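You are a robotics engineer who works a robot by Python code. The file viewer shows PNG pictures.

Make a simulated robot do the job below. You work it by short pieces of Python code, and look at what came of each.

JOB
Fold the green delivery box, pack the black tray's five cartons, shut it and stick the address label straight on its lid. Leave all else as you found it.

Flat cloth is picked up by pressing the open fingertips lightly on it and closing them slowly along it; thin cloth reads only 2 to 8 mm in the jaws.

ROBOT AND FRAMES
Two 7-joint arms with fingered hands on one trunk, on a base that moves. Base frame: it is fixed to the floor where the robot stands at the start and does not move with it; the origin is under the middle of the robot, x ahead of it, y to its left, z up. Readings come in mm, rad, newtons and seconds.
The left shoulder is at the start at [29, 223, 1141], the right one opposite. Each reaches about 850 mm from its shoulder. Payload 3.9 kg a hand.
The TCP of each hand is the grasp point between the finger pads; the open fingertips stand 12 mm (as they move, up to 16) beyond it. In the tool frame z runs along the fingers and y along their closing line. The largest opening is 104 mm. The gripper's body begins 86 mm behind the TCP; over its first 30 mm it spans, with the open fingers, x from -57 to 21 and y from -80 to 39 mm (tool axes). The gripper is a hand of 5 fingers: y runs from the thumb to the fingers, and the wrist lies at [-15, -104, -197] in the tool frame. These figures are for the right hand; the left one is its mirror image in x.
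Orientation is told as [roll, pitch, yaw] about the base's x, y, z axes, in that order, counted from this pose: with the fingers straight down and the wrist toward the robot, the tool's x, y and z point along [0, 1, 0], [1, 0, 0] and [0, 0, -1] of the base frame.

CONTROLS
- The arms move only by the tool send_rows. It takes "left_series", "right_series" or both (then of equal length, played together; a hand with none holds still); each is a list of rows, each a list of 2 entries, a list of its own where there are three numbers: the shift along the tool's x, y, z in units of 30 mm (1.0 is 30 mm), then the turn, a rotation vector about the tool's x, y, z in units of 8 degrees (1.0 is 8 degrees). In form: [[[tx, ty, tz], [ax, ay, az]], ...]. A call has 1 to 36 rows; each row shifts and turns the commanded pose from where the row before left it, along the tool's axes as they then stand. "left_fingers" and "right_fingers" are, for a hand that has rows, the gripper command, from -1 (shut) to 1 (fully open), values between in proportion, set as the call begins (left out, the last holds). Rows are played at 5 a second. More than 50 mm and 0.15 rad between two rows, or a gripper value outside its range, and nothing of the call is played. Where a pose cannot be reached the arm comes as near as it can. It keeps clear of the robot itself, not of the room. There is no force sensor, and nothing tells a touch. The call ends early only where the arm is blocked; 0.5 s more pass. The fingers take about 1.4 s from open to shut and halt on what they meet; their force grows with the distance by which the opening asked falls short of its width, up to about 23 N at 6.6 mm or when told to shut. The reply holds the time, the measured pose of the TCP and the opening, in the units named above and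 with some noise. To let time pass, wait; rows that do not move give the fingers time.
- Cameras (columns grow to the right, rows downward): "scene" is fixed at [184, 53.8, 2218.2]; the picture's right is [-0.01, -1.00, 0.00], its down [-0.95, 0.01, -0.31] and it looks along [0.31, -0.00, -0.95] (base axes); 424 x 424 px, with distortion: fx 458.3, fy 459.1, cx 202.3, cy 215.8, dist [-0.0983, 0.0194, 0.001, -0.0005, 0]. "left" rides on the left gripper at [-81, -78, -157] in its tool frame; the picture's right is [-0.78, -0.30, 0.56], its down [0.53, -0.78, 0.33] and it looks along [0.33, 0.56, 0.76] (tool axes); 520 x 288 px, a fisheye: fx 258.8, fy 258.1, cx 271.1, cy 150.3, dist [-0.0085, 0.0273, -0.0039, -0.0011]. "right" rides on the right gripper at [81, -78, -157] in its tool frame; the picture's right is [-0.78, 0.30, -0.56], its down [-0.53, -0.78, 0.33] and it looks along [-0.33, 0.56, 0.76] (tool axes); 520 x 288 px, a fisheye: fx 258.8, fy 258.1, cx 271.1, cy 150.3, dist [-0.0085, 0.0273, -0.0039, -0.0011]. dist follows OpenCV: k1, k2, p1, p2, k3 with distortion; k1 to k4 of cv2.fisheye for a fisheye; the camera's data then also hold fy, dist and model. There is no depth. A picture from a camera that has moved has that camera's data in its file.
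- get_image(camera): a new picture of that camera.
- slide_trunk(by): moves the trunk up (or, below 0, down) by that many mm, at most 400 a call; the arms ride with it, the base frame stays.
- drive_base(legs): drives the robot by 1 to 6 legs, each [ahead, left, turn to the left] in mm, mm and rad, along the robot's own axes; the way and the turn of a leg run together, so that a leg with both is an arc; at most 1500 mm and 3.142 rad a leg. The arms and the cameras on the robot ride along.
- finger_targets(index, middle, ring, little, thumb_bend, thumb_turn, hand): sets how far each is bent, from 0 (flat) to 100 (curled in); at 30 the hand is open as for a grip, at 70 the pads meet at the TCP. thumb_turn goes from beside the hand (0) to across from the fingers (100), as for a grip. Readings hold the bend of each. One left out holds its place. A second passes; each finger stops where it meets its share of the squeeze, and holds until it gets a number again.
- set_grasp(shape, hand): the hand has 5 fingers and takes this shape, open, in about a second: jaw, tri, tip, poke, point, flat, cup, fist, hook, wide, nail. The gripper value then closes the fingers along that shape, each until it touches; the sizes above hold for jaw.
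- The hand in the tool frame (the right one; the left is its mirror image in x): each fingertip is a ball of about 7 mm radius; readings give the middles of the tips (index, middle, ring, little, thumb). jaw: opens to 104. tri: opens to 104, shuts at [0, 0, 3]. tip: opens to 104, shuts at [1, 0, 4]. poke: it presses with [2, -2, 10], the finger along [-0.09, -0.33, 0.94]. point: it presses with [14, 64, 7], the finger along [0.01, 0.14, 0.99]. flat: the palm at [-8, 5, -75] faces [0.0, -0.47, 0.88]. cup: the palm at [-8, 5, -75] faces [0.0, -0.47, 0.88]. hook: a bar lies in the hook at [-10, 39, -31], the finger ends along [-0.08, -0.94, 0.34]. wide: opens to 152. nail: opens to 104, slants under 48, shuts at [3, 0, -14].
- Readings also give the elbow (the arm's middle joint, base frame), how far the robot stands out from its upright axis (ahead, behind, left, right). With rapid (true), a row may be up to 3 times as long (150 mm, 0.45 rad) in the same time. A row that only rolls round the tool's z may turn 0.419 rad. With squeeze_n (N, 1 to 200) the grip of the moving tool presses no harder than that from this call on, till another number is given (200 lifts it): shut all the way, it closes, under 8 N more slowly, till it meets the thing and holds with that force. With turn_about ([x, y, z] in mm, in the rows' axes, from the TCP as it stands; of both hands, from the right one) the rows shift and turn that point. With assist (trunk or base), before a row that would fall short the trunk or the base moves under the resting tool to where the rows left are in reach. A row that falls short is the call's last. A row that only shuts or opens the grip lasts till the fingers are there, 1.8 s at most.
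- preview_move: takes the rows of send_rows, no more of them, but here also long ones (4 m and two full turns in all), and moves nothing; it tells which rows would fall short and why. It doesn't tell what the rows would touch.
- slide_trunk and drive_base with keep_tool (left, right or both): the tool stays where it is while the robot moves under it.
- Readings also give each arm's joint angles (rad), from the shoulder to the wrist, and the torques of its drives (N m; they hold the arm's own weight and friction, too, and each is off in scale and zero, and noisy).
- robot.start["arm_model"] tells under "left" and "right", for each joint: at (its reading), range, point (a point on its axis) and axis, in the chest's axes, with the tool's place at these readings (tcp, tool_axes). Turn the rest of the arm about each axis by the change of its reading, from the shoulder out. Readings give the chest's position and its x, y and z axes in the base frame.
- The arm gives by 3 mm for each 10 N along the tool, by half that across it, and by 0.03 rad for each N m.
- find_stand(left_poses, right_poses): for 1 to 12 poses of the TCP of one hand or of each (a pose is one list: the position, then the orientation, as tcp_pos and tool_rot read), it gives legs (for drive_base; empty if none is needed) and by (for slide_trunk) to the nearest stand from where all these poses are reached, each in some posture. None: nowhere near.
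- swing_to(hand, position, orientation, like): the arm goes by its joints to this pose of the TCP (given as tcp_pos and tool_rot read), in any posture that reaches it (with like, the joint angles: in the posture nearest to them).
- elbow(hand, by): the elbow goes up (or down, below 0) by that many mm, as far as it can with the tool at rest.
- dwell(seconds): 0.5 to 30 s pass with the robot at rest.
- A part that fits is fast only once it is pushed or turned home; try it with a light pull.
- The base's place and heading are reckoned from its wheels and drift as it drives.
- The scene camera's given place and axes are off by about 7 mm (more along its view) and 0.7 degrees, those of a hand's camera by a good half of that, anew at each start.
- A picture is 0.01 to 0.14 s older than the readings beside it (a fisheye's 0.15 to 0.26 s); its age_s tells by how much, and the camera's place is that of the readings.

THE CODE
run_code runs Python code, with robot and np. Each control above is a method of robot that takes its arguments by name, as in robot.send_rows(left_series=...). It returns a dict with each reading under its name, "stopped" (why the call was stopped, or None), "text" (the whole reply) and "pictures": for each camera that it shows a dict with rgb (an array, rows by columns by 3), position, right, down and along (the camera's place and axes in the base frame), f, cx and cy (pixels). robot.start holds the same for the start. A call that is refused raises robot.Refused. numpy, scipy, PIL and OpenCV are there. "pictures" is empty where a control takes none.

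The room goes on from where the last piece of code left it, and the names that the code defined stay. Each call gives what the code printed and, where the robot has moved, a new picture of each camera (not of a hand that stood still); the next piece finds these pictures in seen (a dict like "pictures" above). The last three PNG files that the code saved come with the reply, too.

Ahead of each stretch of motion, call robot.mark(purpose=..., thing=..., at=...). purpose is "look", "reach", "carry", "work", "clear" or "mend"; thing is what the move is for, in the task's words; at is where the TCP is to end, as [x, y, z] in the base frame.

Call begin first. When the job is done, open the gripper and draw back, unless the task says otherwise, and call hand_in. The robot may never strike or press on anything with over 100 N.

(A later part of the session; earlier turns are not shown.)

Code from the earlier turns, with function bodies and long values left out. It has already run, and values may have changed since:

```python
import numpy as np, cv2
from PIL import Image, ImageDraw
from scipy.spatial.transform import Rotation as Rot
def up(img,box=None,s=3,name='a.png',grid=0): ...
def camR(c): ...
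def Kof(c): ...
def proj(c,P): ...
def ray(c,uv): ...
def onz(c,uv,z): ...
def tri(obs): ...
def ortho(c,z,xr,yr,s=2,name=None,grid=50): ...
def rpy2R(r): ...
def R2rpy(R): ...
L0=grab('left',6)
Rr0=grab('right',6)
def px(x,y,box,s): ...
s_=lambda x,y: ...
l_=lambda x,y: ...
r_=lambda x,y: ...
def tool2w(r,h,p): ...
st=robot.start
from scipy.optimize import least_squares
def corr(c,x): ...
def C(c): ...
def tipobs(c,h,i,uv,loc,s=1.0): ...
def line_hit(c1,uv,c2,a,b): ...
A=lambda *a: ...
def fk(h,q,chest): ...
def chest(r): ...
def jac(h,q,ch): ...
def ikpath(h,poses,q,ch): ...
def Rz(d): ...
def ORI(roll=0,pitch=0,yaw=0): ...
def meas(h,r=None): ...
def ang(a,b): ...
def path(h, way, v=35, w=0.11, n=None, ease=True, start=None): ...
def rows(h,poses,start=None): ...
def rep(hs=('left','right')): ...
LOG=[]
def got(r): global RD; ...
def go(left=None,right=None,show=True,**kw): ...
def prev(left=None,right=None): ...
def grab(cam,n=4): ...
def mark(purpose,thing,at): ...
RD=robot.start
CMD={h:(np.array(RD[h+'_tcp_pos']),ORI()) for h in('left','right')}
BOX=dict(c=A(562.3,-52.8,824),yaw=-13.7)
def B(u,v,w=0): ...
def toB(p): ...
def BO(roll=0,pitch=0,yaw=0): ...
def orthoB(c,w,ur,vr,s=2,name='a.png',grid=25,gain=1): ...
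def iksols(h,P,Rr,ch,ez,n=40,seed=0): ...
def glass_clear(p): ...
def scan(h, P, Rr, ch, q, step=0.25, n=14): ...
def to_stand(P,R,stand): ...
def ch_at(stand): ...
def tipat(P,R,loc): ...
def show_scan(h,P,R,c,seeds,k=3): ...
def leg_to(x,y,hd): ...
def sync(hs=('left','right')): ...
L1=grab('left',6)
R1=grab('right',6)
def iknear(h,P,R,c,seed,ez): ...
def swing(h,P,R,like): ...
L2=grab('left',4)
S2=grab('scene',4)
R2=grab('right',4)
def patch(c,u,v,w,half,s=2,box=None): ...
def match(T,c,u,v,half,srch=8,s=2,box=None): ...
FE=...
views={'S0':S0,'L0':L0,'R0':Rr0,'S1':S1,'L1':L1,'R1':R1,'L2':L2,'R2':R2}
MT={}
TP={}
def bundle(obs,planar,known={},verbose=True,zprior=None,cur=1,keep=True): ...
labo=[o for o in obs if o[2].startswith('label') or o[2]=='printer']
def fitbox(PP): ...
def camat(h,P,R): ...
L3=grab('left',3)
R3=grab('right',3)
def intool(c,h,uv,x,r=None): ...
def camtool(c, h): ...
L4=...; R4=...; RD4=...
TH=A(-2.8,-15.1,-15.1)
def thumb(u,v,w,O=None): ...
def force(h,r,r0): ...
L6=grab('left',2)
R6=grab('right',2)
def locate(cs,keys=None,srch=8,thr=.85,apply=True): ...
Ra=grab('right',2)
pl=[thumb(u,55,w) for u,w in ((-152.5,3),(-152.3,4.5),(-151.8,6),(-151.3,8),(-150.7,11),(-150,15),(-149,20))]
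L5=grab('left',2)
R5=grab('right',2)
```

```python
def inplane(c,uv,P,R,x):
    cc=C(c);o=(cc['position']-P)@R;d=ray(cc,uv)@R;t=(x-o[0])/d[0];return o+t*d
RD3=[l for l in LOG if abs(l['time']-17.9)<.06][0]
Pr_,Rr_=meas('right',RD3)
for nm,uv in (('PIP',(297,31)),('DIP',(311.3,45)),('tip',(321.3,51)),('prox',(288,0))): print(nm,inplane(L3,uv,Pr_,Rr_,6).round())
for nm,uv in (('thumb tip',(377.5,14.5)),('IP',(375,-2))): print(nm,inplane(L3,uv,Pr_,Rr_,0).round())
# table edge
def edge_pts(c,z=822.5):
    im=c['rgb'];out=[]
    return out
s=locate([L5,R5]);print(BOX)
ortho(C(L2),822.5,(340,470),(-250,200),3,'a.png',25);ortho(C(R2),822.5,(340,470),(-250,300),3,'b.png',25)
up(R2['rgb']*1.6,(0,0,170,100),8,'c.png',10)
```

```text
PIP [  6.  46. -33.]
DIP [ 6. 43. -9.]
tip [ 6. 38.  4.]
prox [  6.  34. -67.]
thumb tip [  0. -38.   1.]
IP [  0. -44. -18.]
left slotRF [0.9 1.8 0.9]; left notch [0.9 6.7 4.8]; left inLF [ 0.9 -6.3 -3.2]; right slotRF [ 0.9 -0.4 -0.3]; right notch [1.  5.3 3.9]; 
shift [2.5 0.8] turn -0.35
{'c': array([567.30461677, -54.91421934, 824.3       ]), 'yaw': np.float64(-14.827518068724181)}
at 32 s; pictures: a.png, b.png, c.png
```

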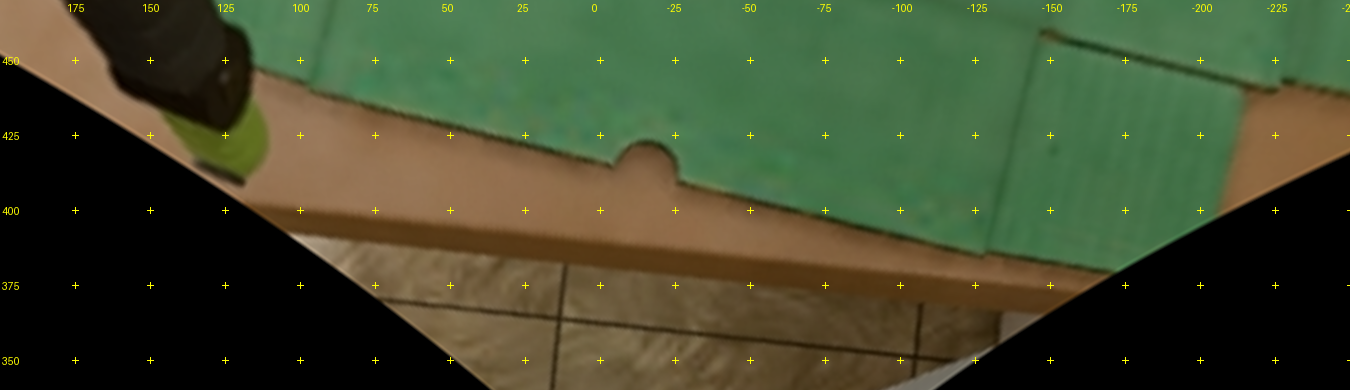

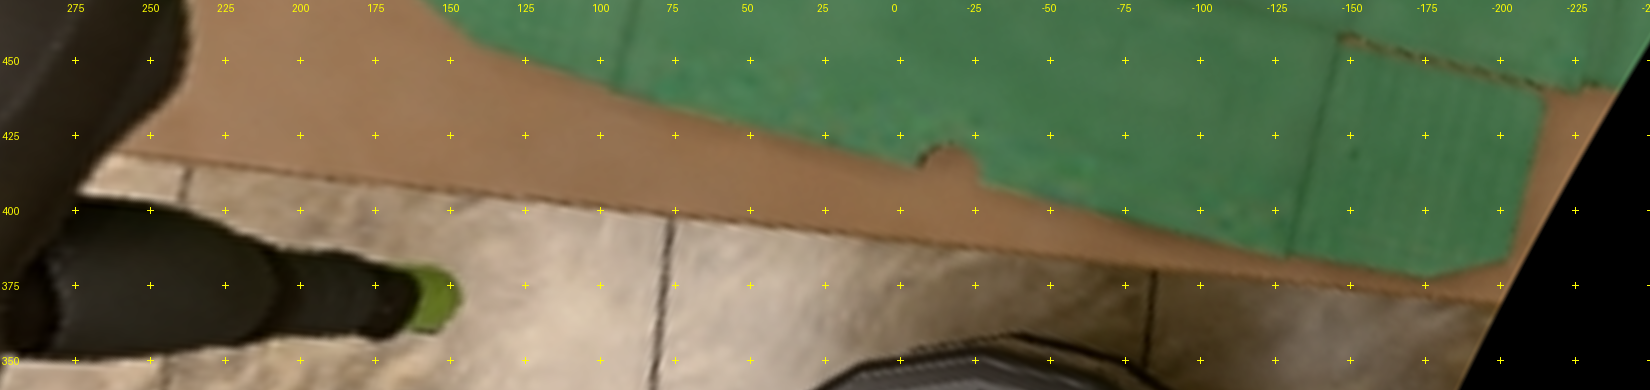

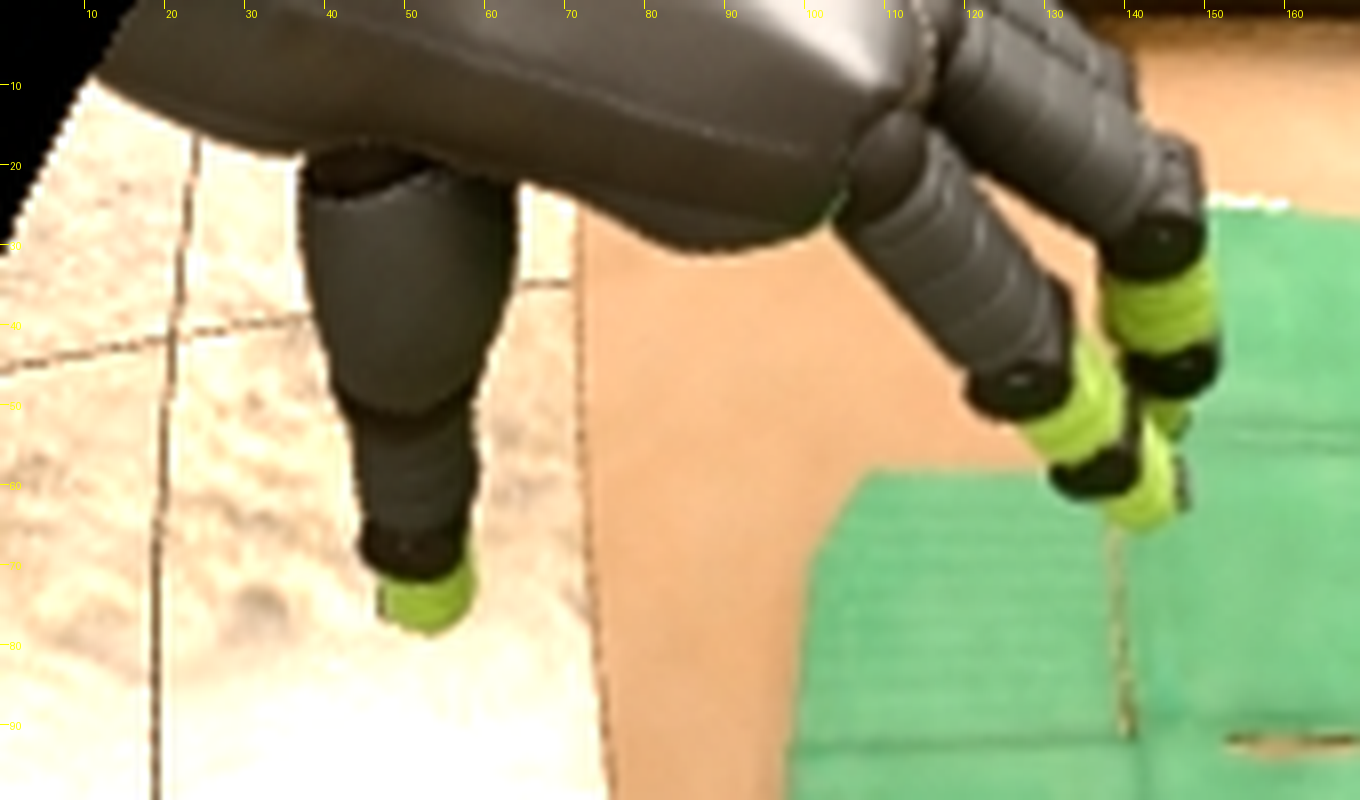

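```python
lib6=r'''
def hinge(p,axis,deg):
    T=np.eye(4);R=Rot.from_rotvec(np.radians(deg)*np.asarray(axis,float)).as_matrix();T[:3,:3]=R;T[:3,3]=p-R@p;return T
ANG={}
def panels(a=None,box=None,T0=None):
    a={**ANG,**(a or {})};g=lambda k:a.get(k,0);box=box or BOX
    W=np.eye(4);W[:3,:3]=Rz(box['yaw']);W[:3,3]=box['c']
    h=-0.8
    Tb=W@hinge(A(76.5,0,h),(0,1,0),g('tilt'))
    if T0 is not None: Tb=W@T0
    o={'base':(Tb,[(-76.5,-117),(76.5,-117),(76.5,117),(-76.5,117)])}
    Tf=Tb@hinge(A(-76.5,0,h),(0,1,0),g('front'));o['front']=(Tf,[(-76.5,-114.5),(-154,-114.5),(-154,114.5),(-76.5,114.5)])
    Tk=Tb@hinge(A(76.5,0,h),(0,-1,0),g('back'));o['back']=(Tk,[(76.5,-114.5),(155,-114.5),(155,114.5),(76.5,114.5)])
    Tl=Tk@hinge(A(155,0,h),(0,-1,0),g('lid'));o['lid']=(Tl,[(155,-107),(302,-107),(302,107),(155,107)])
    o['tuck']=(Tl@hinge(A(302,0,h),(0,-1,0),g('tuck')),[(302,-102),(360,-102),(370,-97),(374,-88),(374,88),(370,97),(360,102),(302,102)])
    for n,s in (('L',1),('R',-1)):
        m=lambda P:[(u,v*s) for u,v in P];ax=(s,0,0)
        o['earF'+n]=(Tf@hinge(A(0,114.5*s,h),ax,g('earF'+n)),m([(-79,114.5),(-79,187),(-138,187),(-149,163),(-153,114.5)]))
        o['earB'+n]=(Tk@hinge(A(0,114.5*s,h),ax,g('earB'+n)),m([(79,114.5),(79,187),(137,187),(148,163),(152,114.5)]))
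        o['flap'+n]=(Tl@hinge(A(0,107*s,h),ax,g('flap'+n)),m([(156,107),(164,131),(180,149),(200,165),(222,176),(271,176),(295,107)]))
        To=Tb@hinge(A(0,117*s,h),ax,g('out'+n));o['out'+n]=(To,m([(-77,117),(-77,196),(77,196),(77,117)]))
        Tr=To@hinge(A(0,196*s,h),ax,g('roll'+n)/2);o['ridge'+n]=(Tr,m([(-74,196),(-74,203),(74,203),(74,196)]))
        o['in'+n]=(Tr@hinge(A(0,203*s,h),ax,g('roll'+n)/2),m([(-73,203),(-71,279),(71,279),(73,203)]))
    return {k:(T,np.array(P,float)) for k,(T,P) in o.items()}
def onp(name,u,v,w=0,a=None):
    T=panels(a)[name][0];return (T@A(u,v,w,1))[:3]
def overlay(c,a=None,box=None,s=3,name='a.png',crop=None,gain=1.3,only=None,extra=None):
    crop=crop or (0,0,c['rgb'].shape[1],c['rgb'].shape[0])
    im=up(c['rgb']*gain,crop,s,name,10 if s>=4 else 20);d=ImageDraw.Draw(im);cc=C(c)
    def draw(Q,col):
        uv=(proj(cc,Q)-crop[:2]+.5)*s
        if np.abs(uv).max()<6000: d.line([tuple(x) for x in uv],fill=col,width=1)
    for k,(T,P) in panels(a,box).items():
        if only and k not in only: continue
        for p,q in zip(P,np.roll(P,-1,0)):
            L=p+np.linspace(0,1,8)[:,None]*(q-p);draw((np.c_[L,np.zeros(8),np.ones(8)]@T.T)[:,:3],(255,60,255))
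    for Q in extra or []: draw(np.asarray(Q),(0,255,255))
    im.save(name)
MCP=np.array([[6,28,-73],[-11,30,-71],[-28,24,-74],[-44,16,-82],[2,-52,-95.]])
def handballs(h,P,R,tips,elbow=None):
    m=A(-1,1,1) if h=='left' else A(1,1,1);S=[]
    for i in range(5):
        t=np.array(tips[i])*m;b=MCP[i];L1,L2=((45,38),(50,42),(47,40),(40,34),(73,24))[i]
        d=t-b;D=min(np.linalg.norm(d),L1+L2-.1);e=d/np.linalg.norm(d);n=np.cross(e,A(1,0,0))*(1 if i<4 else -1);n/=np.linalg.norm(n)
        x=(L1*L1-L2*L2+D*D)/(2*D);k=b+e*x+n*np.sqrt(max(L1*L1-x*x,0))
        nm=('index','middle','ring','little','thumb')[i]
        for f in np.linspace(0,1,6): S.append((nm+'1',b+(k-b)*f,9 if i<4 else 15-5*f))
        for f in np.linspace(0,.75,4): S.append((nm+'2',k+(t-k)*f,8))
        S.append((nm+'T',t,7.3))
    for x in (4,-18,-40):
        for f in np.linspace(0,1,6): S.append(('palm',A(x,18-80*f,-87-41*f),17))
    for f in np.linspace(0,1,4): S.append(('wrist',A(-15,-104+33*f,-197+44*f),44))
    S.append(('cam',A(81,-78,-157),23))
    for f in (.3,.55,.8): S.append(('stalk',A(20+61*f,-70-8*f,-160),9))
    o=[(n,P+R@(p*m),r) for n,p,r in S]
    if elbow is not None:
        w=P+R@(A(-15,-104,-197)*m)
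        for f in np.linspace(.15,1,7): o.append(('fore',w+(np.array(elbow)-w)*f,42 if f<.9 else 60))
    return o
def polydist(T,P,X):
    Q=(X-T[:3,3])@T[:3,:3];q=Q[:,:2];dm=np.full(len(q),1e9);sg=[]
    for a,b in zip(P,np.roll(P,-1,0)):
        e=b-a;t=np.clip((q-a)@e/(e@e),0,1);dm=np.minimum(dm,np.linalg.norm(q-a-t[:,None]*e,axis=1));sg.append(e[0]*(q-a)[:,1]-e[1]*(q-a)[:,0])
    sg=np.array(sg);ins=(sg>=0).all(0)|(sg<=0).all(0)
    return np.hypot(np.where(ins,0,dm),Q[:,2]+.8)-.8
def clear(S,a=None,box=None,thr=10,skip=()):
    X=np.array([s[1] for s in S]);r=np.array([s[2] for s in S]);out={}
    for k,(T,P) in panels(a,box).items():
        if k in skip: continue
        d=polydist(T,P,X)-r
        for j in np.where(d<thr)[0]:
            key=(k,S[j][0]);out[key]=min(out.get(key,1e9),round(float(d[j])))
    return ' '.join(f'{k[0]}/{k[1]}:{v}' for k,v in sorted(out.items(),key=lambda x:x[1]))
def hh(S1,S2):
    X=np.array([s[1] for s in S1]);Y=np.array([s[1] for s in S2]);D=np.linalg.norm(X[:,None]-Y[None],axis=2)-np.array([s[2] for s in S1])[:,None]-np.array([s[2] for s in S2])[None]
    i,j=np.unravel_index(D.argmin(),D.shape);return f'{S1[i][0]}-{S2[j][0]}:{D[i,j]:.0f}'
JO=np.array([[6,59,3],[-11,59,4],[-28,60,0],[-43,57,-19],[0,-60,2.]]);JS=np.array([[6,7,4],[-11,7,4],[-27,8,0],[-42,10,-12],[0,-8,3.]])
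def jaw(h,w): return (JS+(JO-JS)*w/104)*(A(-1,1,1) if h=='left' else 1)
'''
open('lib6.py','w').write(lib6);exec(lib6)
S5=grab('scene',2)
for i in range(2): locate([L5,R5,S5],srch=12)
print(BOX);BOX0=dict(BOX)
overlay(S5,crop=(130,110,360,310),s=5)
BOX=dict(c=A(517,0,824.3),yaw=-6.2)
c4=chest(RD);LT=np.array(RD['left_fingertips'])
for yaw,pitch,u,v in ((45,0,112,-45),(60,0,112,-20),(60,5,115,0),(75,0,112,10)):
    P,R=B(u,v,9),BO(0,pitch,yaw);o=ikpath('right',[(P,R)],RD['right_joint angles'],c4)[0];print(yaw,o[0].round(2),round(o[1],1),o[2].round())
    for t in (45,55,65): print('   ',t,clear(handballs('right',P,R,jaw('right',25),o[2]),dict(tilt=t,back=t),skip=('back','lid')))
for yaw in (0,-20,-40):
    P,R=tipat(B(-139,90,-12),BO(0,-20,yaw),TH);print('left',yaw);show_scan('left',P,R,c4,[RD['left_joint angles']],4)
    prev(left=path('left',[(P+A(0,0,40),R),(P,R)]))
BOX=dict(BOX0)
```

```text
left slotRF [ 0.9 -0.  -0.1]; left notch [0.9 4.2 3.1]; left inLF [  0.9 -10.6  -4.3]; left flapL [  1.    8.9 -10.2]; left vL [ 0.9  7.4 -6.3]; left cLB [ 1.   9.4 -6.1]; right slotRF [ 0.9 -2.2 -1.4]; right notch [1.  2.8 2.2]; right earLB [ 1.   6.4 -9.9]; right inLB [ 1.   9.5 -8. ]; right cLB [  1.    5.4 -10.4]; scene slotLB [ 1.   5.6 -2.5]; scene slotRF [ 0.9 -4.2  1. ]; scene notch [1.  2.3 3.9]; scene earLB [ 1.   7.9 -4.5]; scene earLF [1.  7.5 1.8]; scene earRF [ 1.  -4.7  1.9]; scene inLB [ 1.   9.8 -4.3]; scene inRB [ 1.  -7.2 -2.4]; scene flapL [  1.    6.  -10.7]; scene flapR [ 1.  -4.6 -9.5]; scene lidR [  1.   -2.3 -11.2]; scene vL [ 1.   5.5 -7.6]; scene vR [ 1.  -2.9 -5.9]; scene cLB [ 1.   7.1 -6.6]; scene cRB [ 1.  -4.3 -4.6]; scene cLF [1.  7.4 2. ]; 
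shift [ 1.5 -1.8] turn -1.79
left slotRF [0.9 1.9 0.5]; left notch [0.9 2.7 0.1]; left inLF [ 0.9 -8.1 10.2]; left flapL [ 1.   2.5 -0. ]; left lidL [ 1.  -4.1 -1.8]; left tuckL [ 0.9 -0.3  0.6]; left vL [0.9 2.  0.6]; left cLB [ 1.   2.6 -0.2]; right slotRF [ 0.9 -0.2 -0.9]; right notch [ 1.   1.2 -0.8]; right earLB [ 1.  -0.9 -5.5]; right inLB [ 1.  -0.2 -4. ]; right flapL [ 1.  -2.4 -4.9]; right cLB [ 1.  -1.2 -4.5]; scene slotLB [1.  0.5 0.6]; scene slotRF [ 0.9 -2.5  1.5]; scene notch [1.  0.6 0.8]; scene earLB [1.  0.4 0. ]; scene earLF [ 1.  -0.2  1.1]; scene earRF [ 1.  -0.2  1. ]; scene inLB [ 1.  -0.  -0.4]; scene inRB [ 1.  -0.2  1.2]; scene flapL [ 1.  -0.4 -0.7]; scene flapR [ 1.  -1.1  0.3]; scene lidL [ 1.  -0.8 -0.5]; scene lidR [1.  0.2 0.3]; scene tuckL [1.  0.1 0.5]; scene tuckR [1.  0.3 0.5]; scene vL [ 1.   0.  -0.8]; scene vR [ 1.  -0.4  1.3]; scene cLB [ 1.   0.4 -0.7]; scene cRB [ 1.  -0.5  1.1]; scene cLF [ 1.   0.5 -0.1]; 
shift [-0.1  0.1] turn -0.03
{'c': array([568.24474223, -56.92930805, 824.3       ]), 'yaw': np.float64(-16.653106055466452)}
45 [ 1.32  0.27 -1.99  0.86  2.13 -0.46 -0.63] 0.1 [ 299. -211. 1180.]
    45 
    55 front/cam:9
    65 front/cam:-23 earFR/fore:-3 front/stalk:1 base/cam:7 front/fore:7
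60 [ 1.24  0.17 -1.79  0.64  2.2  -0.71 -1.06] 0.0 [ 305. -177. 1155.]
    45 
    55 
    65 front/cam:-20 earFR/fore:-3 front/fore:4 base/cam:6 front/stalk:6
60 [ 1.25  0.04 -1.83  0.51  2.16 -0.78 -0.99] 0.1 [ 318. -139. 1159.]
    45 
    55 
    65 front/cam:-8 front/fore:7 earFR/fore:8
75 [ 1.19 -0.1  -1.67  0.14  2.28 -1.02 -1.51] 3.5 [ 320.  -90. 1144.]
    45 
    55 
    65 front/cam:-10 base/cam:4 front/fore:5 earFR/fore:7
left 0
    [ 1.3  -0.02 -2.52  1.88  0.29 -1.7   2.64] [ 420.  271. 1162.] 
    [ 0.96  0.28 -2.09  1.88 -0.11 -1.74  2.15] [ 389.  375. 1074.] 
    [ 0.47  0.4  -1.53  1.88 -0.51 -1.58  1.66] [286. 436. 990.] 
    [-0.02  0.24 -0.96  1.88 -0.8  -1.25  1.23] [141. 422. 944.] 
    [-0.39 -0.18 -0.48  1.88 -0.97 -0.78  0.79] [  5. 322. 963.] 
    [-0.46 -0.35 -0.35  1.88 -0.97 -0.62  0.61] [-22. 277. 985.] 
5 rows: every row is in reach
left fingertips at the last pose, as now bent (base frame): [[488.0, 84.0, 860.0], [502.0, 106.0, 858.0], [494.0, 129.0, 859.0], [473.0, 151.0, 863.0], [388.0, 104.0, 812.0]]
left -20
    [ 1.29  0.17 -2.52  1.95 -0.1  -1.5   2.38] [ 432.  331. 1159.] 
    [ 0.92  0.47 -2.03  1.95 -0.34 -1.39  1.89] [ 380.  437. 1076.] 
    [ 0.38  0.54 -1.4   1.95 -0.52 -1.17  1.41] [268. 485. 997.] 
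    [-0.1   0.32 -0.82  1.95 -0.57 -0.89  0.89] [128. 455. 951.] 
    [-0.38 -0.08 -0.4   1.95 -0.39 -0.64  0.21] [ 14. 355. 957.] 
    [-0.42 -0.18 -0.32  1.95 -0.31 -0.6   0.02] [ -2. 327. 965.] 
5 rows: every row is in reach
left fingertips at the last pose, as now bent (base frame): [[475.0, 51.0, 860.0], [496.0, 67.0, 858.0], [496.0, 91.0, 859.0], [484.0, 120.0, 863.0], [388.0, 104.0, 812.0]]
left -40
    [ 1.3   0.35 -2.49  1.95 -0.41 -1.15  2.19] [ 435.  391. 1166.] 
    [ 0.85  0.64 -1.9   1.95 -0.44 -0.93  1.64] [ 363.  490. 1080.] 
    [ 0.34  0.65 -1.28  1.95 -0.34 -0.76  1.1 ] [ 261.  517. 1011.] 
    [-0.06  0.43 -0.76  1.95 -0.1  -0.66  0.44] [150. 485. 962.] 
    [-0.29  0.07 -0.37  1.95  0.22 -0.69 -0.31] [ 53. 397. 947.] 
    [-0.29  0.07 -0.37  1.95  0.22 -0.69 -0.31] [ 53. 397. 947.] 
9 rows: every row is in reach
left fingertips at the last pose, as now bent (base frame): [[452.0, 25.0, 860.0], [477.0, 32.0, 858.0], [485.0, 55.0, 859.0], [483.0, 86.0, 863.0], [388.0, 105.0, 812.0]]
at 32 s; pictures: scene, a.png
```

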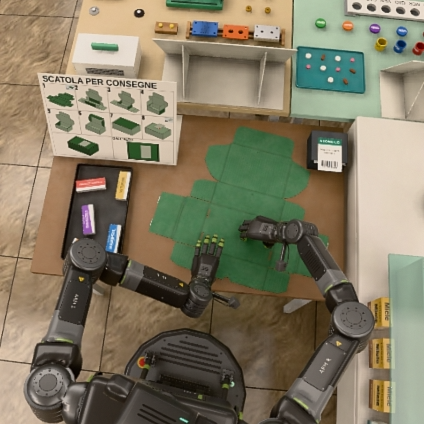

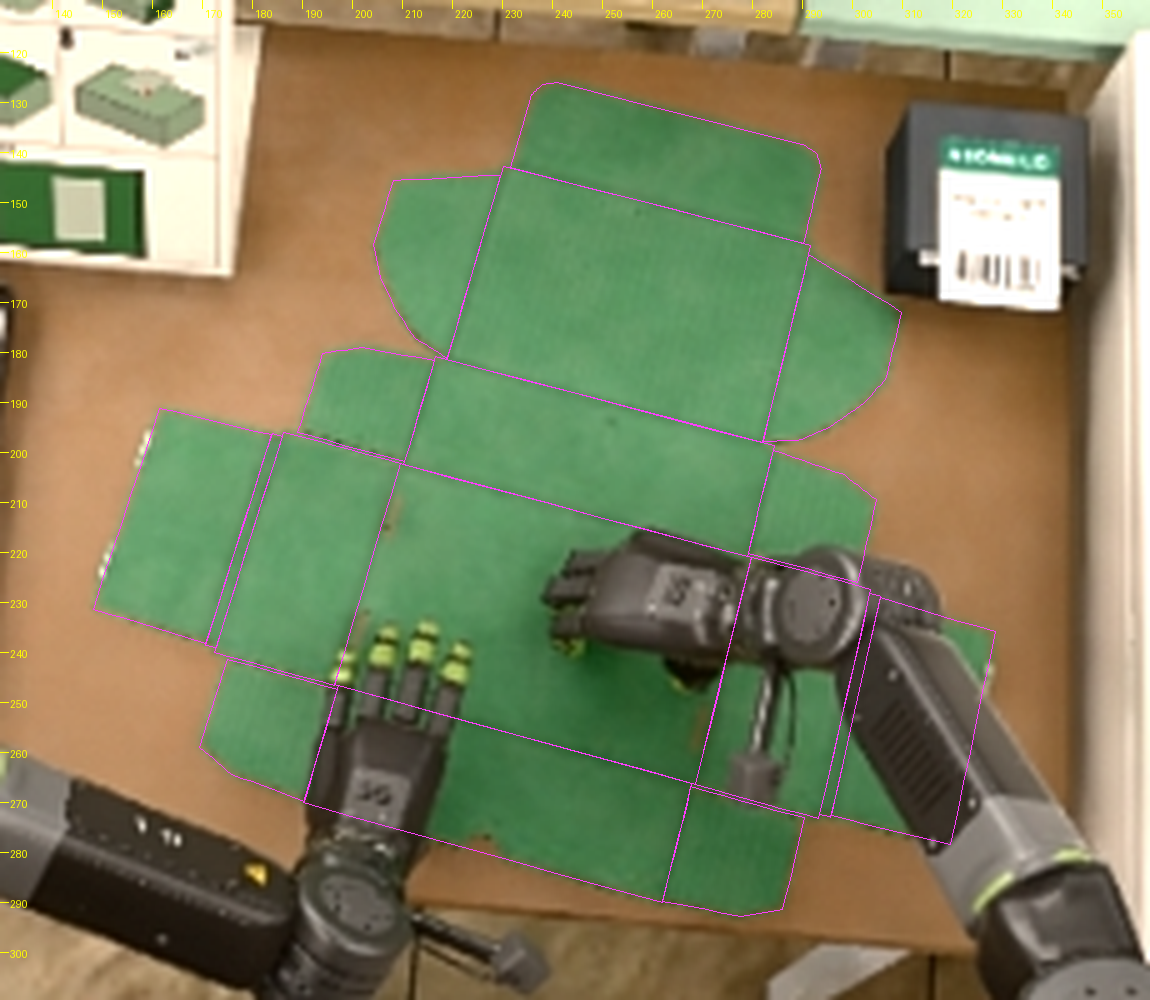

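```python
ortho(C(S2),845,(440,860),(200,560),3,'a.png',25)
BOX1=dict(c=A(517,-5,824.3),yaw=-6.2)
for k in ('inL',):
    T,P=panels(box=BOX1)[k];print((np.c_[P,np.zeros(4),np.ones(4)]@T.T)[:,:2].round())
```

```text
[[466. 205.]
 [477. 280.]
 [618. 265.]
 [611. 189.]]
at 32 s; pictures: a.png
```

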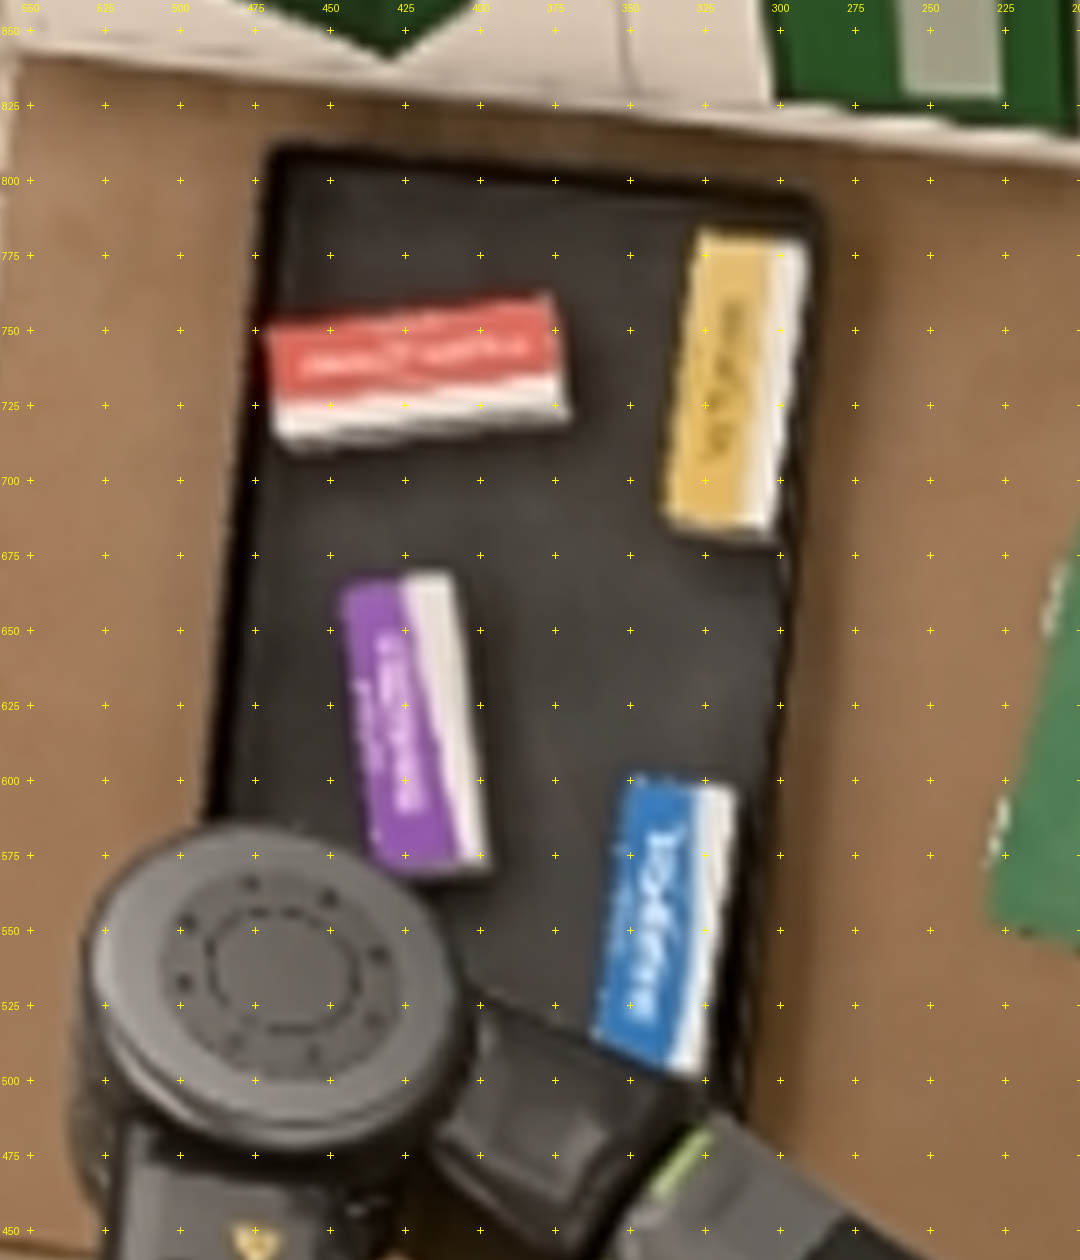

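```python
def carry_pose(P,R,b0,b1):
    D=Rz(b1['yaw']-b0['yaw']);return b1['c']+D@(P-b0['c']),D@R
P,R=CMD['right'];P=P+A(0,0,2.8)
P1,R1_=carry_pose(P,R,BOX,BOX1)
pr=[(P,R)]+path('right',[(P1,R1_)],v=10,start=(P,R))
BOX=dict(BOX1);OL=BO(0,-20,-10)
pl=path('left',[thumb(-130,80,32,BO(0,-12,-8)),thumb(-178,90,22)],n=len(pr))
prev(left=pl,right=pr)
mark('carry','green delivery box',P1)
go(left=pl,right=pr)
L7=grab('left',2);R7=grab('right',2);S7=grab('scene',2)
locate([L7,R7,S7],srch=14);print(BOX)
overlay(S7,crop=(120,130,350,320),s=5)
```

```text
9 rows: every row is in reach
left fingertips at the last pose, as now bent (base frame): [[444.0, 66.0, 894.0], [462.0, 85.0, 892.0], [458.0, 109.0, 893.0], [441.0, 135.0, 897.0], [349.0, 103.0, 846.0]]
right fingertips at the last pose, as now bent (base frame): [[501.0, -26.0, 829.0], [517.0, -30.0, 829.0], [533.0, -33.0, 833.0], [548.0, -36.0, 844.0], [491.0, -98.0, 830.0]]
t 34.8 stopped None
left tcp [369.1 100.4 837.7] rpy [ -0.1 -20.1 -16.3] err [-0.  -0.6  0.4] [-0.1 -0.1 -0.1] w 97.7 elbow [393.4, 382.7, 1088.2]
   q [1.016, 0.305, -2.155, 2.08, -0.175, -1.782, 2.072] tau [11.52, -0.74, 4.33, 4.1, -0.88, -0.39, -0.08] bend [0.0, 0.0, 0.0, 0.0, 50.0, 100.0]
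   tips [[-11.9, 96.2, -25.0], [11.2, 105.4, -18.3], [33.2, 96.3, -24.1], [52.8, 75.9, -36.3], [-2.1, -15.7, -14.8]]
right tcp [499.3 -62.7 834.3] rpy [-0.3 -0.3 76.6] err [1.1 0.3 1.4] [ 0.3 -0.4 -0.1] w 59.0 elbow [245.7, -282.4, 1168.0]
   q [1.267, 0.539, -1.827, 1.237, 2.14, -0.75, -1.257] tau [14.79, 0.82, 5.11, 0.85, 0.54, -0.08, 0.15] bend [48.0, 48.0, 47.0, 47.0, 47.0, 100.0]
   tips [[6.0, 35.6, 4.6], [-11.0, 36.2, 4.0], [-26.6, 37.0, 0.3], [-42.7, 36.8, -11.0], [-1.2, -38.1, 3.7]]
left cLB [  0.9  10.5 -12.6]; left cLF [ 0.9  5.5 -7.6]; scene flapR [ 0.9 -0.8 -9.9]; 
shift [ 2.9 -9.5] turn -0.94
{'c': array([518.81224695, -14.7460361 , 824.3       ]), 'yaw': np.float64(-7.143985464438092)}
at 35 s; pictures: scene, right, left, a.png
```

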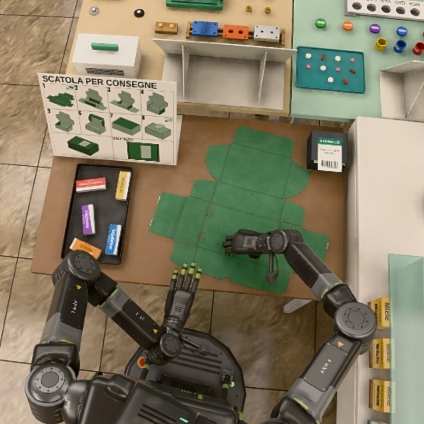

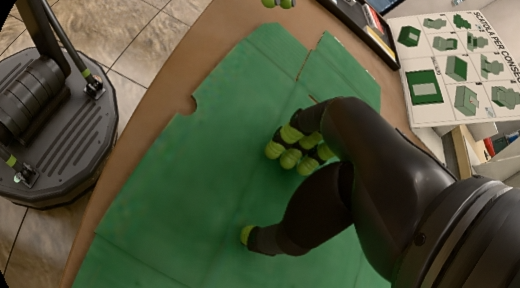

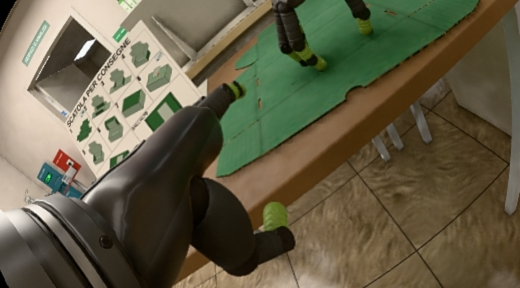

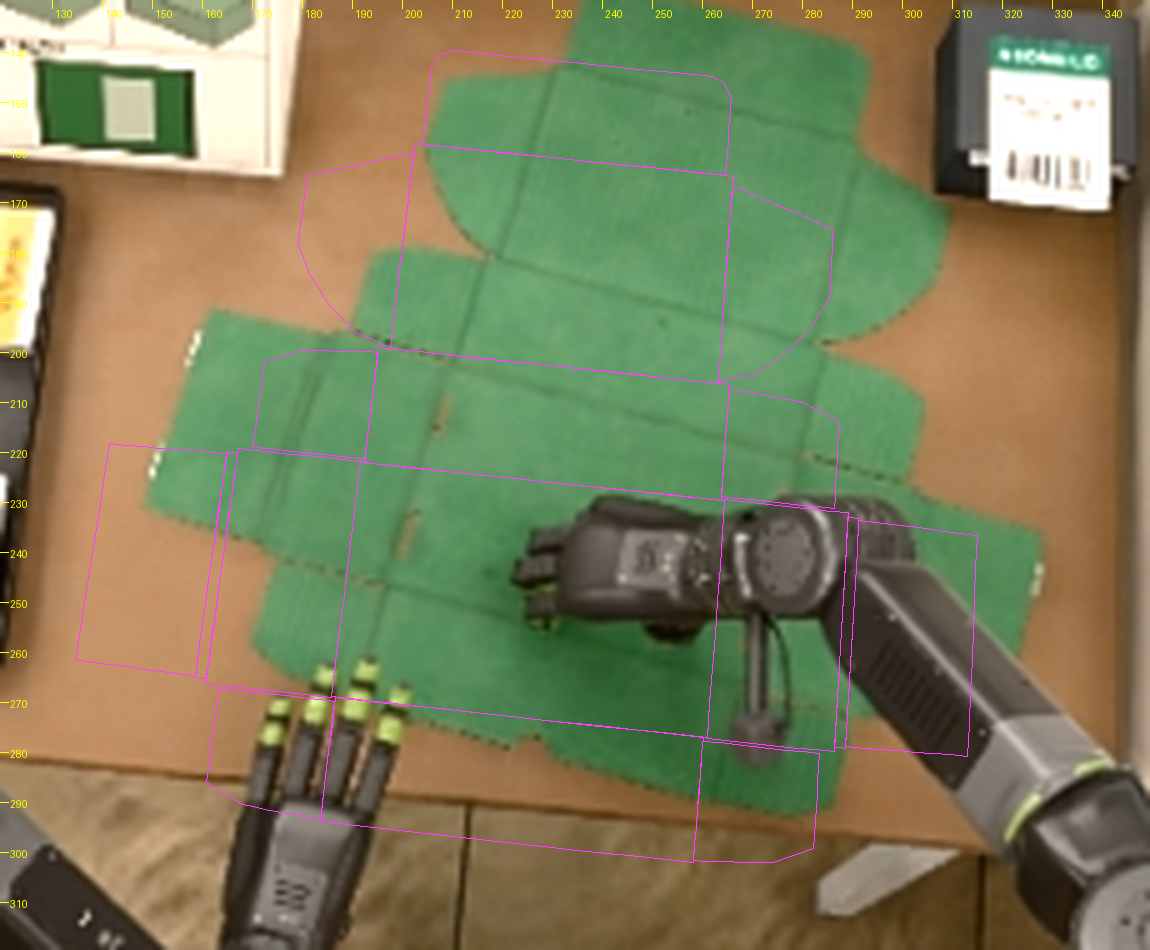

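```python
BOX=dict(BOX0)
def at(t): return [l for l in LOG if abs(l['time']-t)<.06][0]
pairs=[(L0,robot.start),(Rr0,robot.start),(L1,at(4.1)),(R1,at(4.1)),(L2,at(9.8)),(R2,at(14.7)),(L3,at(17.9)),(R3,at(17.9)),(L4,at(21.6)),(R4,at(21.6)),(L7,RD),(R7,RD),(L6,at(27.5)),(R6,at(27.5)),(L5,at(32.4)),(R5,at(32.4))]
MM={'left':[],'right':[]}
for c,r in pairs:
    p,R=meas(c['name'],r);MM[c['name']].append(np.r_[(c['position']-p)@R,(camR(c)@R).ravel()]);c['tcp']=(p,R)
for h in MM: print(h,np.array(MM[h])[:,:3].round(1).tolist(),np.mean(MM[h],0).round(4),np.std(MM[h],0).round(4))
print(R5['position'],R6['position'],Ra['position'],R4['position'])
```

```text
left [[-81.1, -78.5, -156.0], [-81.0, -77.5, -157.4], [-81.6, -78.2, -156.2], [-81.1, -77.5, -156.6], [-82.8, -78.6, -157.6], [-81.9, -77.4, -159.4], [-82.3, -77.8, -157.2], [-80.7, -78.1, -157.5]] [ -81.5676  -77.9526 -157.2385   -0.7759   -0.2968    0.5567    0.5353
   -0.7768    0.3319    0.3339    0.5555    0.7615] [6.700e-01 4.348e-01 9.775e-01 7.000e-04 1.400e-03 1.200e-03 1.100e-03
 9.000e-04 1.000e-03 1.400e-03 1.200e-03 1.100e-03]
right [[82.3, -76.7, -156.4], [81.6, -78.5, -158.4], [80.9, -77.5, -156.1], [79.8, -79.5, -156.2], [80.3, -77.3, -156.9], [79.8, -76.0, -157.4], [80.0, -76.9, -155.6], [80.9, -77.5, -154.6]] [  80.6954  -77.4808 -156.4511   -0.7761    0.2968   -0.5564   -0.535
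   -0.777     0.3318   -0.3338    0.5551    0.7618] [8.4570e-01 1.0288e+00 1.0610e+00 5.0000e-04 1.4000e-03 1.4000e-03
 3.0000e-04 4.0000e-04 9.0000e-04 1.4000e-03 1.1000e-03 1.3000e-03]
[ 434.5 -147.9  990.5] [ 434.9 -147.7  991.3] [ 434.1 -147.7  990.6] [ 435.  -149.1  992.2]
at 35 s; pictures: none, as the robot has not moved
```

```python
lib7=r'''
def mount(h):
    p=A(81.1,-77.7,-156.9);M=np.array([[-.7760,.2968,-.5565],[-.5351,-.7769,.3318],[-.3338,.5553,.7617]])
    if h=='left': p=p*A(-1,1,1);M=M*A(-1,1,1);M[0]*=-1
    u,_,vt=np.linalg.svd(M);return p,u@vt
def fuse(c,P,R,w=.5):
    p,M=mount(c['name']);c['position']=(1-w)*c['position']+w*(P+R@p)
    u,_,vt=np.linalg.svd((1-w)*camR(c)+w*(M@R.T));c['right'],c['down'],c['along']=u@vt
    return c
def grab(cam,n=2):
    L=[robot.get_image(camera=cam)['pictures'][cam] for i in range(n)]
    c=dict(L[-1]); c['rgb']=np.mean([l['rgb'].astype(float) for l in L],0);c['name']=cam;c['sess']=SESS
    if cam!='scene': c['tcp']=meas(cam);c['tips']=np.array(RD[cam+'_fingertips']);fuse(c,*c['tcp'])
    return c
def toolcam(c):
    d=dict(c);p,M=mount(c['name']);d['position']=p;d['right'],d['down'],d['along']=M;return d
'''
open('lib7.py','w').write(lib7);exec(lib7);SESS=1
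for c,r in pairs: fuse(c,*c['tcp'])
tl,tr=toolcam(L0),toolcam(Rr0);tl['sess']=tr['sess']=1
known={};tipo=[]
def addtip(c,uv,loc,s=1.0):
    k=f'tip{len(known)}';known[k]=np.array(loc,float);tipo.append((c,np.array(uv),k,s))
for i,uv in ((0,(262.8,137.8)),(1,(248.6,148.5)),(2,(231.2,155.6)),(4,(304.5,272.6))): addtip(tl,uv,st['left_fingertips'][i])
for i,uv in ((0,(279,130.2)),(1,(293.7,140.2)),(2,(309.8,147.3)),(4,(240,261.5))): addtip(tr,uv,st['right_fingertips'][i])
for i,uv in ((0,(263.8,177)),(4,(274.5,214))): addtip(tl,uv,RD3['left_fingertips'][i])
for i,uv in ((0,(272,149)),(1,(287.5,159)),(2,(305,167)),(4,(248,234))): addtip(tr,uv,RD3['right_fingertips'][i])
BOX=dict(c=A(561.7,-52.2,824.3),yaw=-13.7)
views['L4']=L4;views['R4']=R4
for n in ('L3','R3','L4','R4'):
    for k,(u,v,hf) in FE.items():
        m=match(TP[k],views[n],u,v,hf,9)
        if m and m[1]>.88 and k[:4] in('slot','notc','earL','earR','inLB','inRF'): MT[k,n]=m[0]
OBS=[(views[n],uv,k,.35) for (k,n),uv in MT.items() if n!='S0' and k!='inLF' and not (n in('L3',) and k in('flapL','tuckL','vL','cLB'))]+tipo+labo
OBS+= [(L3,np.array(uv),k,1.) for k,uv in ()]
PP,zt=bundle(OBS,set(FE),known,zprior=(822.3,.7))
fitbox(PP)
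for k in PP:
    if k not in FE: print(k,PP[k].round(1))
```

```text
scene [-1.6  0.4 -7.7] [-0.54 -0.23  0.21] sd [5.  4.8 2.7]
left [-2.7 -0.7 -1.3] [ 0.28  0.1  -0.2 ] sd [0.5 0.5 0.8]
right [ 1.4  4.9 -6.8] [-0.18  0.16  0.16] sd [0.4 0.6 0.8]
z 822.2997914190787 0.5616160843611854 rms 0.41958875060587225 sess [0.959  0.795  0.0016]
scale 0.9996808757232504 yaw -13.68026702461521 (562.9571210792085-53.03618266024621j)
label BL [ 871.5 -322.7  893.8]
label BR [ 862.1 -398.2  898.1]
label FL [ 756.6 -310.7  894.3]
label FR [ 748.5 -387.3  893.3]
printer [ 790.7 -293.3  824.7]
at 35 s; pictures: none, as the robot has not moved
```

```python
BOX=dict(c=A(569.3,-57.7,822.3),yaw=-16.65)
for i in range(2): s=locate([L7,R7,S7],srch=8,thr=.92)
print(BOX);BOX0=dict(BOX);BOX1=dict(c=A(517,-5,822.3),yaw=-6.2)
OR=BO(0,-0.7,84)
pr=path('right',[(CMD['right'][0]+A(0,0,10),CMD['right'][1]),(B(-20,-44,19),OR),(B(-20,-44,12),OR)],n=6)+[(B(-20,-44,8),OR)]
P1,R1_=carry_pose(*pr[-1],BOX,BOX1)
pm=carry_pose(*pr[-1],BOX,dict(c=.6*BOX['c']+.4*BOX1['c'],yaw=.6*BOX['yaw']+.4*BOX1['yaw']))
pr+=path('right',[pm],v=10,start=pr[-1])
mark('mend','green delivery box',P1)
go(right=pr,right_fingers=1.0)
R7=grab('right');S7=grab('scene')
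print(tool2w(RD,'right',RD['right_fingertips'])[:,2].round(1))
overlay(S7,crop=(120,120,350,320),s=5)
```

```text
left slotLB [1.  3.6 0.9]; left slotLF [1.  3.  1.2]; left slotRF [1.  2.1 0.8]; left notch [0.9 3.1 0. ]; right notch [1.  0.2 1.8]; right earLF [ 1.  -0.5  1.1]; right inLB [ 1.  -1.3 -1.7]; right cLF [ 1.  -0.7  2. ]; scene slotLB [1.  0.6 0.7]; scene slotLF [ 1.  -0.   0.6]; scene notch [ 1.   0.9 -0.1]; scene earLB [ 1.   0.5 -0.2]; scene earRB [1.  0.4 0.3]; scene earLF [ 1.  -0.   0.9]; scene inLB [ 1.  -0.1 -0.5]; scene inRB [1.  0.2 1.3]; scene flapL [ 1.  -0.3 -0.5]; scene flapR [ 1.  -0.4  0.5]; scene lidL [ 1.  -0.6 -0.3]; scene lidR [1.  0.4 0.2]; scene tuckL [1.  0.2 0.7]; scene tuckR [1.  0.6 0.5]; scene vL [ 1.   0.4 -0.2]; scene vR [1.  0.1 1.2]; scene cLB [ 1.   0.8 -1. ]; scene cRB [1.  0.1 1.1]; scene cLF [ 1.   0.4 -0.4]; 
shift [0.3 0.4] turn -0.01
left slotLB [1.  3.3 0.5]; left slotLF [1.  2.6 0.7]; left slotRF [1.  1.9 0.3]; left notch [ 0.9  2.7 -0.4]; right notch [ 1.  -0.1  1.3]; right earLF [ 1.  -0.8  0.7]; right inLB [ 1.  -1.7 -2. ]; right cLF [ 1.  -1.   1.4]; scene slotLB [1.  0.3 0.2]; scene slotLF [ 1.  -0.4  0.1]; scene notch [ 1.   0.6 -0.5]; scene earLB [ 1.   0.1 -0.6]; scene earRB [ 1.   0.1 -0.1]; scene earLF [ 1.  -0.4  0.5]; scene inLB [ 1.  -0.4 -1. ]; scene inRB [ 1.  -0.1  0.9]; scene flapL [ 1.  -0.6 -0.9]; scene flapR [ 1.  -0.7  0.2]; scene lidL [ 1.  -1.1 -0.6]; scene lidR [ 1.   0.  -0.3]; scene tuckL [ 1.  -0.1  0.2]; scene tuckR [1.  0.3 0.2]; scene vL [ 1. -0. -1.]; scene vR [ 1.  -0.2  0.3]; scene cLB [ 1.   0.4 -1.4]; scene cRB [ 1.  -0.1  0.8]; scene cLF [ 1.   0.1 -1. ]; 
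shift [-0. -0.] turn 0.0
{'c': array([569.71349028, -57.39417394, 822.3       ]), 'yaw': np.float64(-16.656868275597866)}
t 37.5 stopped None
right tcp [521.  -76.4 833.5] rpy [-0.2 -1.3 71. ] err [ 1.4 -1.3  3.2] [ 0.5 -0.3 -0.5] w 95.5 elbow [247.3, -281.8, 1167.0]
   q [1.25, 0.529, -1.791, 1.159, 2.161, -0.74, -1.239] tau [13.09, 1.42, 4.52, 1.44, 0.09, -0.37, 0.12] bend [31.0, 30.0, 30.0, 33.0, 36.0, 97.0]
   tips [[6.7, 56.8, 2.6], [-11.1, 59.6, 3.4], [-27.9, 58.5, -0.4], [-41.9, 53.8, -18.0], [0.6, -58.8, 1.0]]
[832.1 831.4 835.3 852.8 831.2]
at 38 s; pictures: scene, right, a.png
```

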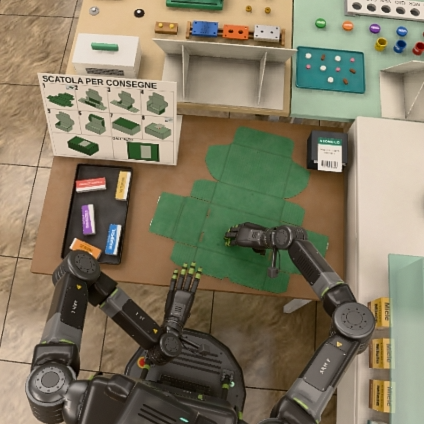

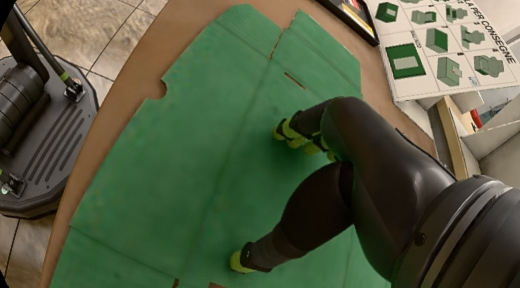

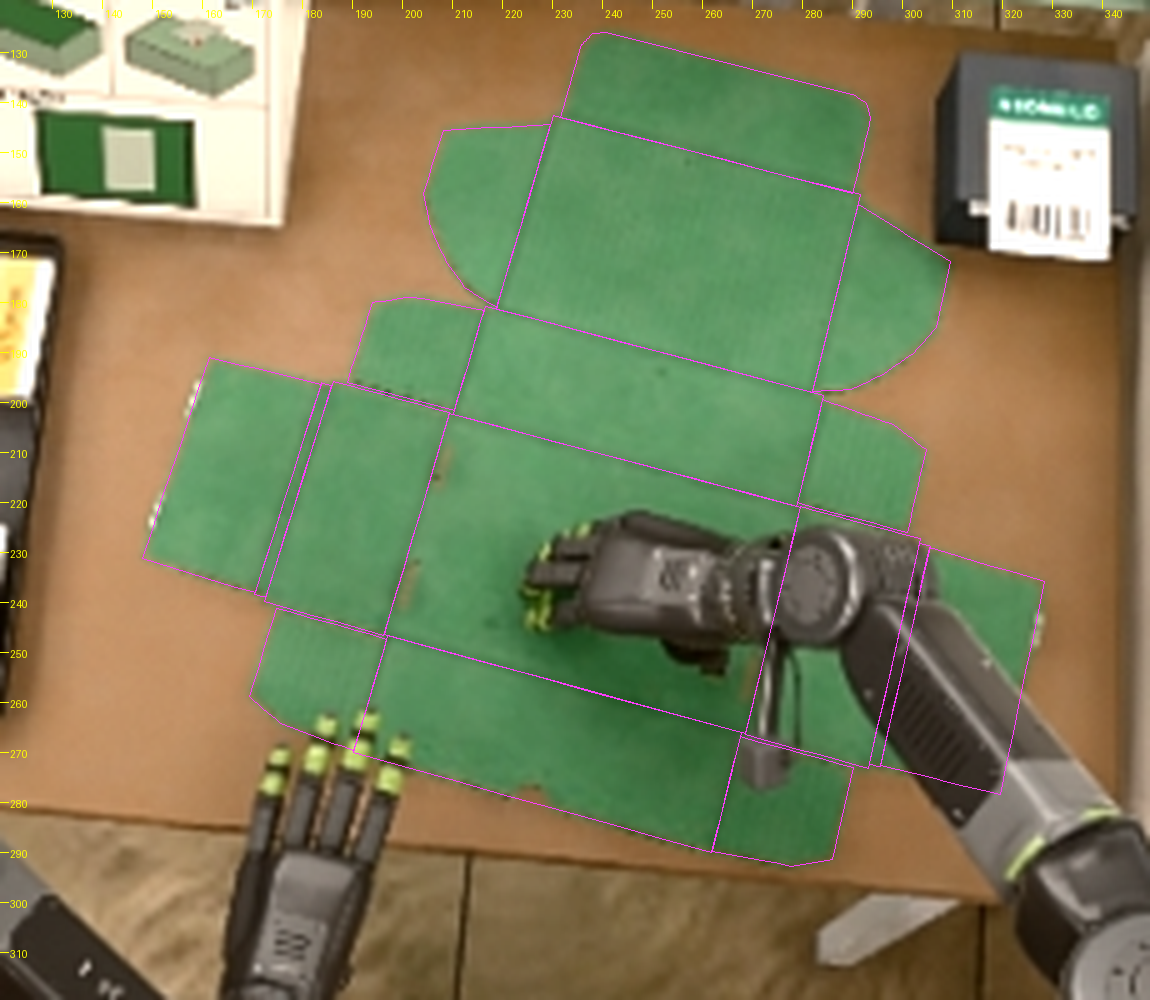

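```python
mark('mend','green delivery box',B(-20,-25,0))
got(robot.set_grasp(shape='wide',hand='right'));rep(['right'])
print(toB(tool2w(RD,'right',RD['right_fingertips'])).round(1))
L8=grab('left');up(L8['rgb']*1.6,(230,0,420,110),7,'a.png',10)
```

```text
t 39.2 stopped None
right tcp [518.9 -74.4 829.8] rpy [ 0.2 -0.6 71.4] err [-0.7  0.7 -0.5] [ 0.   0.2 -0.1] w 148.4 elbow [246.0, -276.6, 1165.8]
   q [1.248, 0.525, -1.798, 1.157, 2.155, -0.744, -1.236] tau [17.43, 1.53, 6.3, 0.69, 0.42, 0.17, 0.15] bend [15.0, 18.0, 16.0, 1.0, 0.0, 100.0]
   tips [[5.6, 81.9, -13.9], [-11.3, 80.0, -11.4], [-28.2, 80.0, -13.3], [-44.7, 76.2, -35.9], [-0.3, -83.3, -14.0]]
[[ -46.6   51.    22.3]
 [ -29.8   48.6   19.7]
 [ -12.9   48.    21.6]
 [   3.5   43.4   44.1]
 [ -46.2 -114.3   20.6]]
at 39 s; pictures: scene, right, a.png
```

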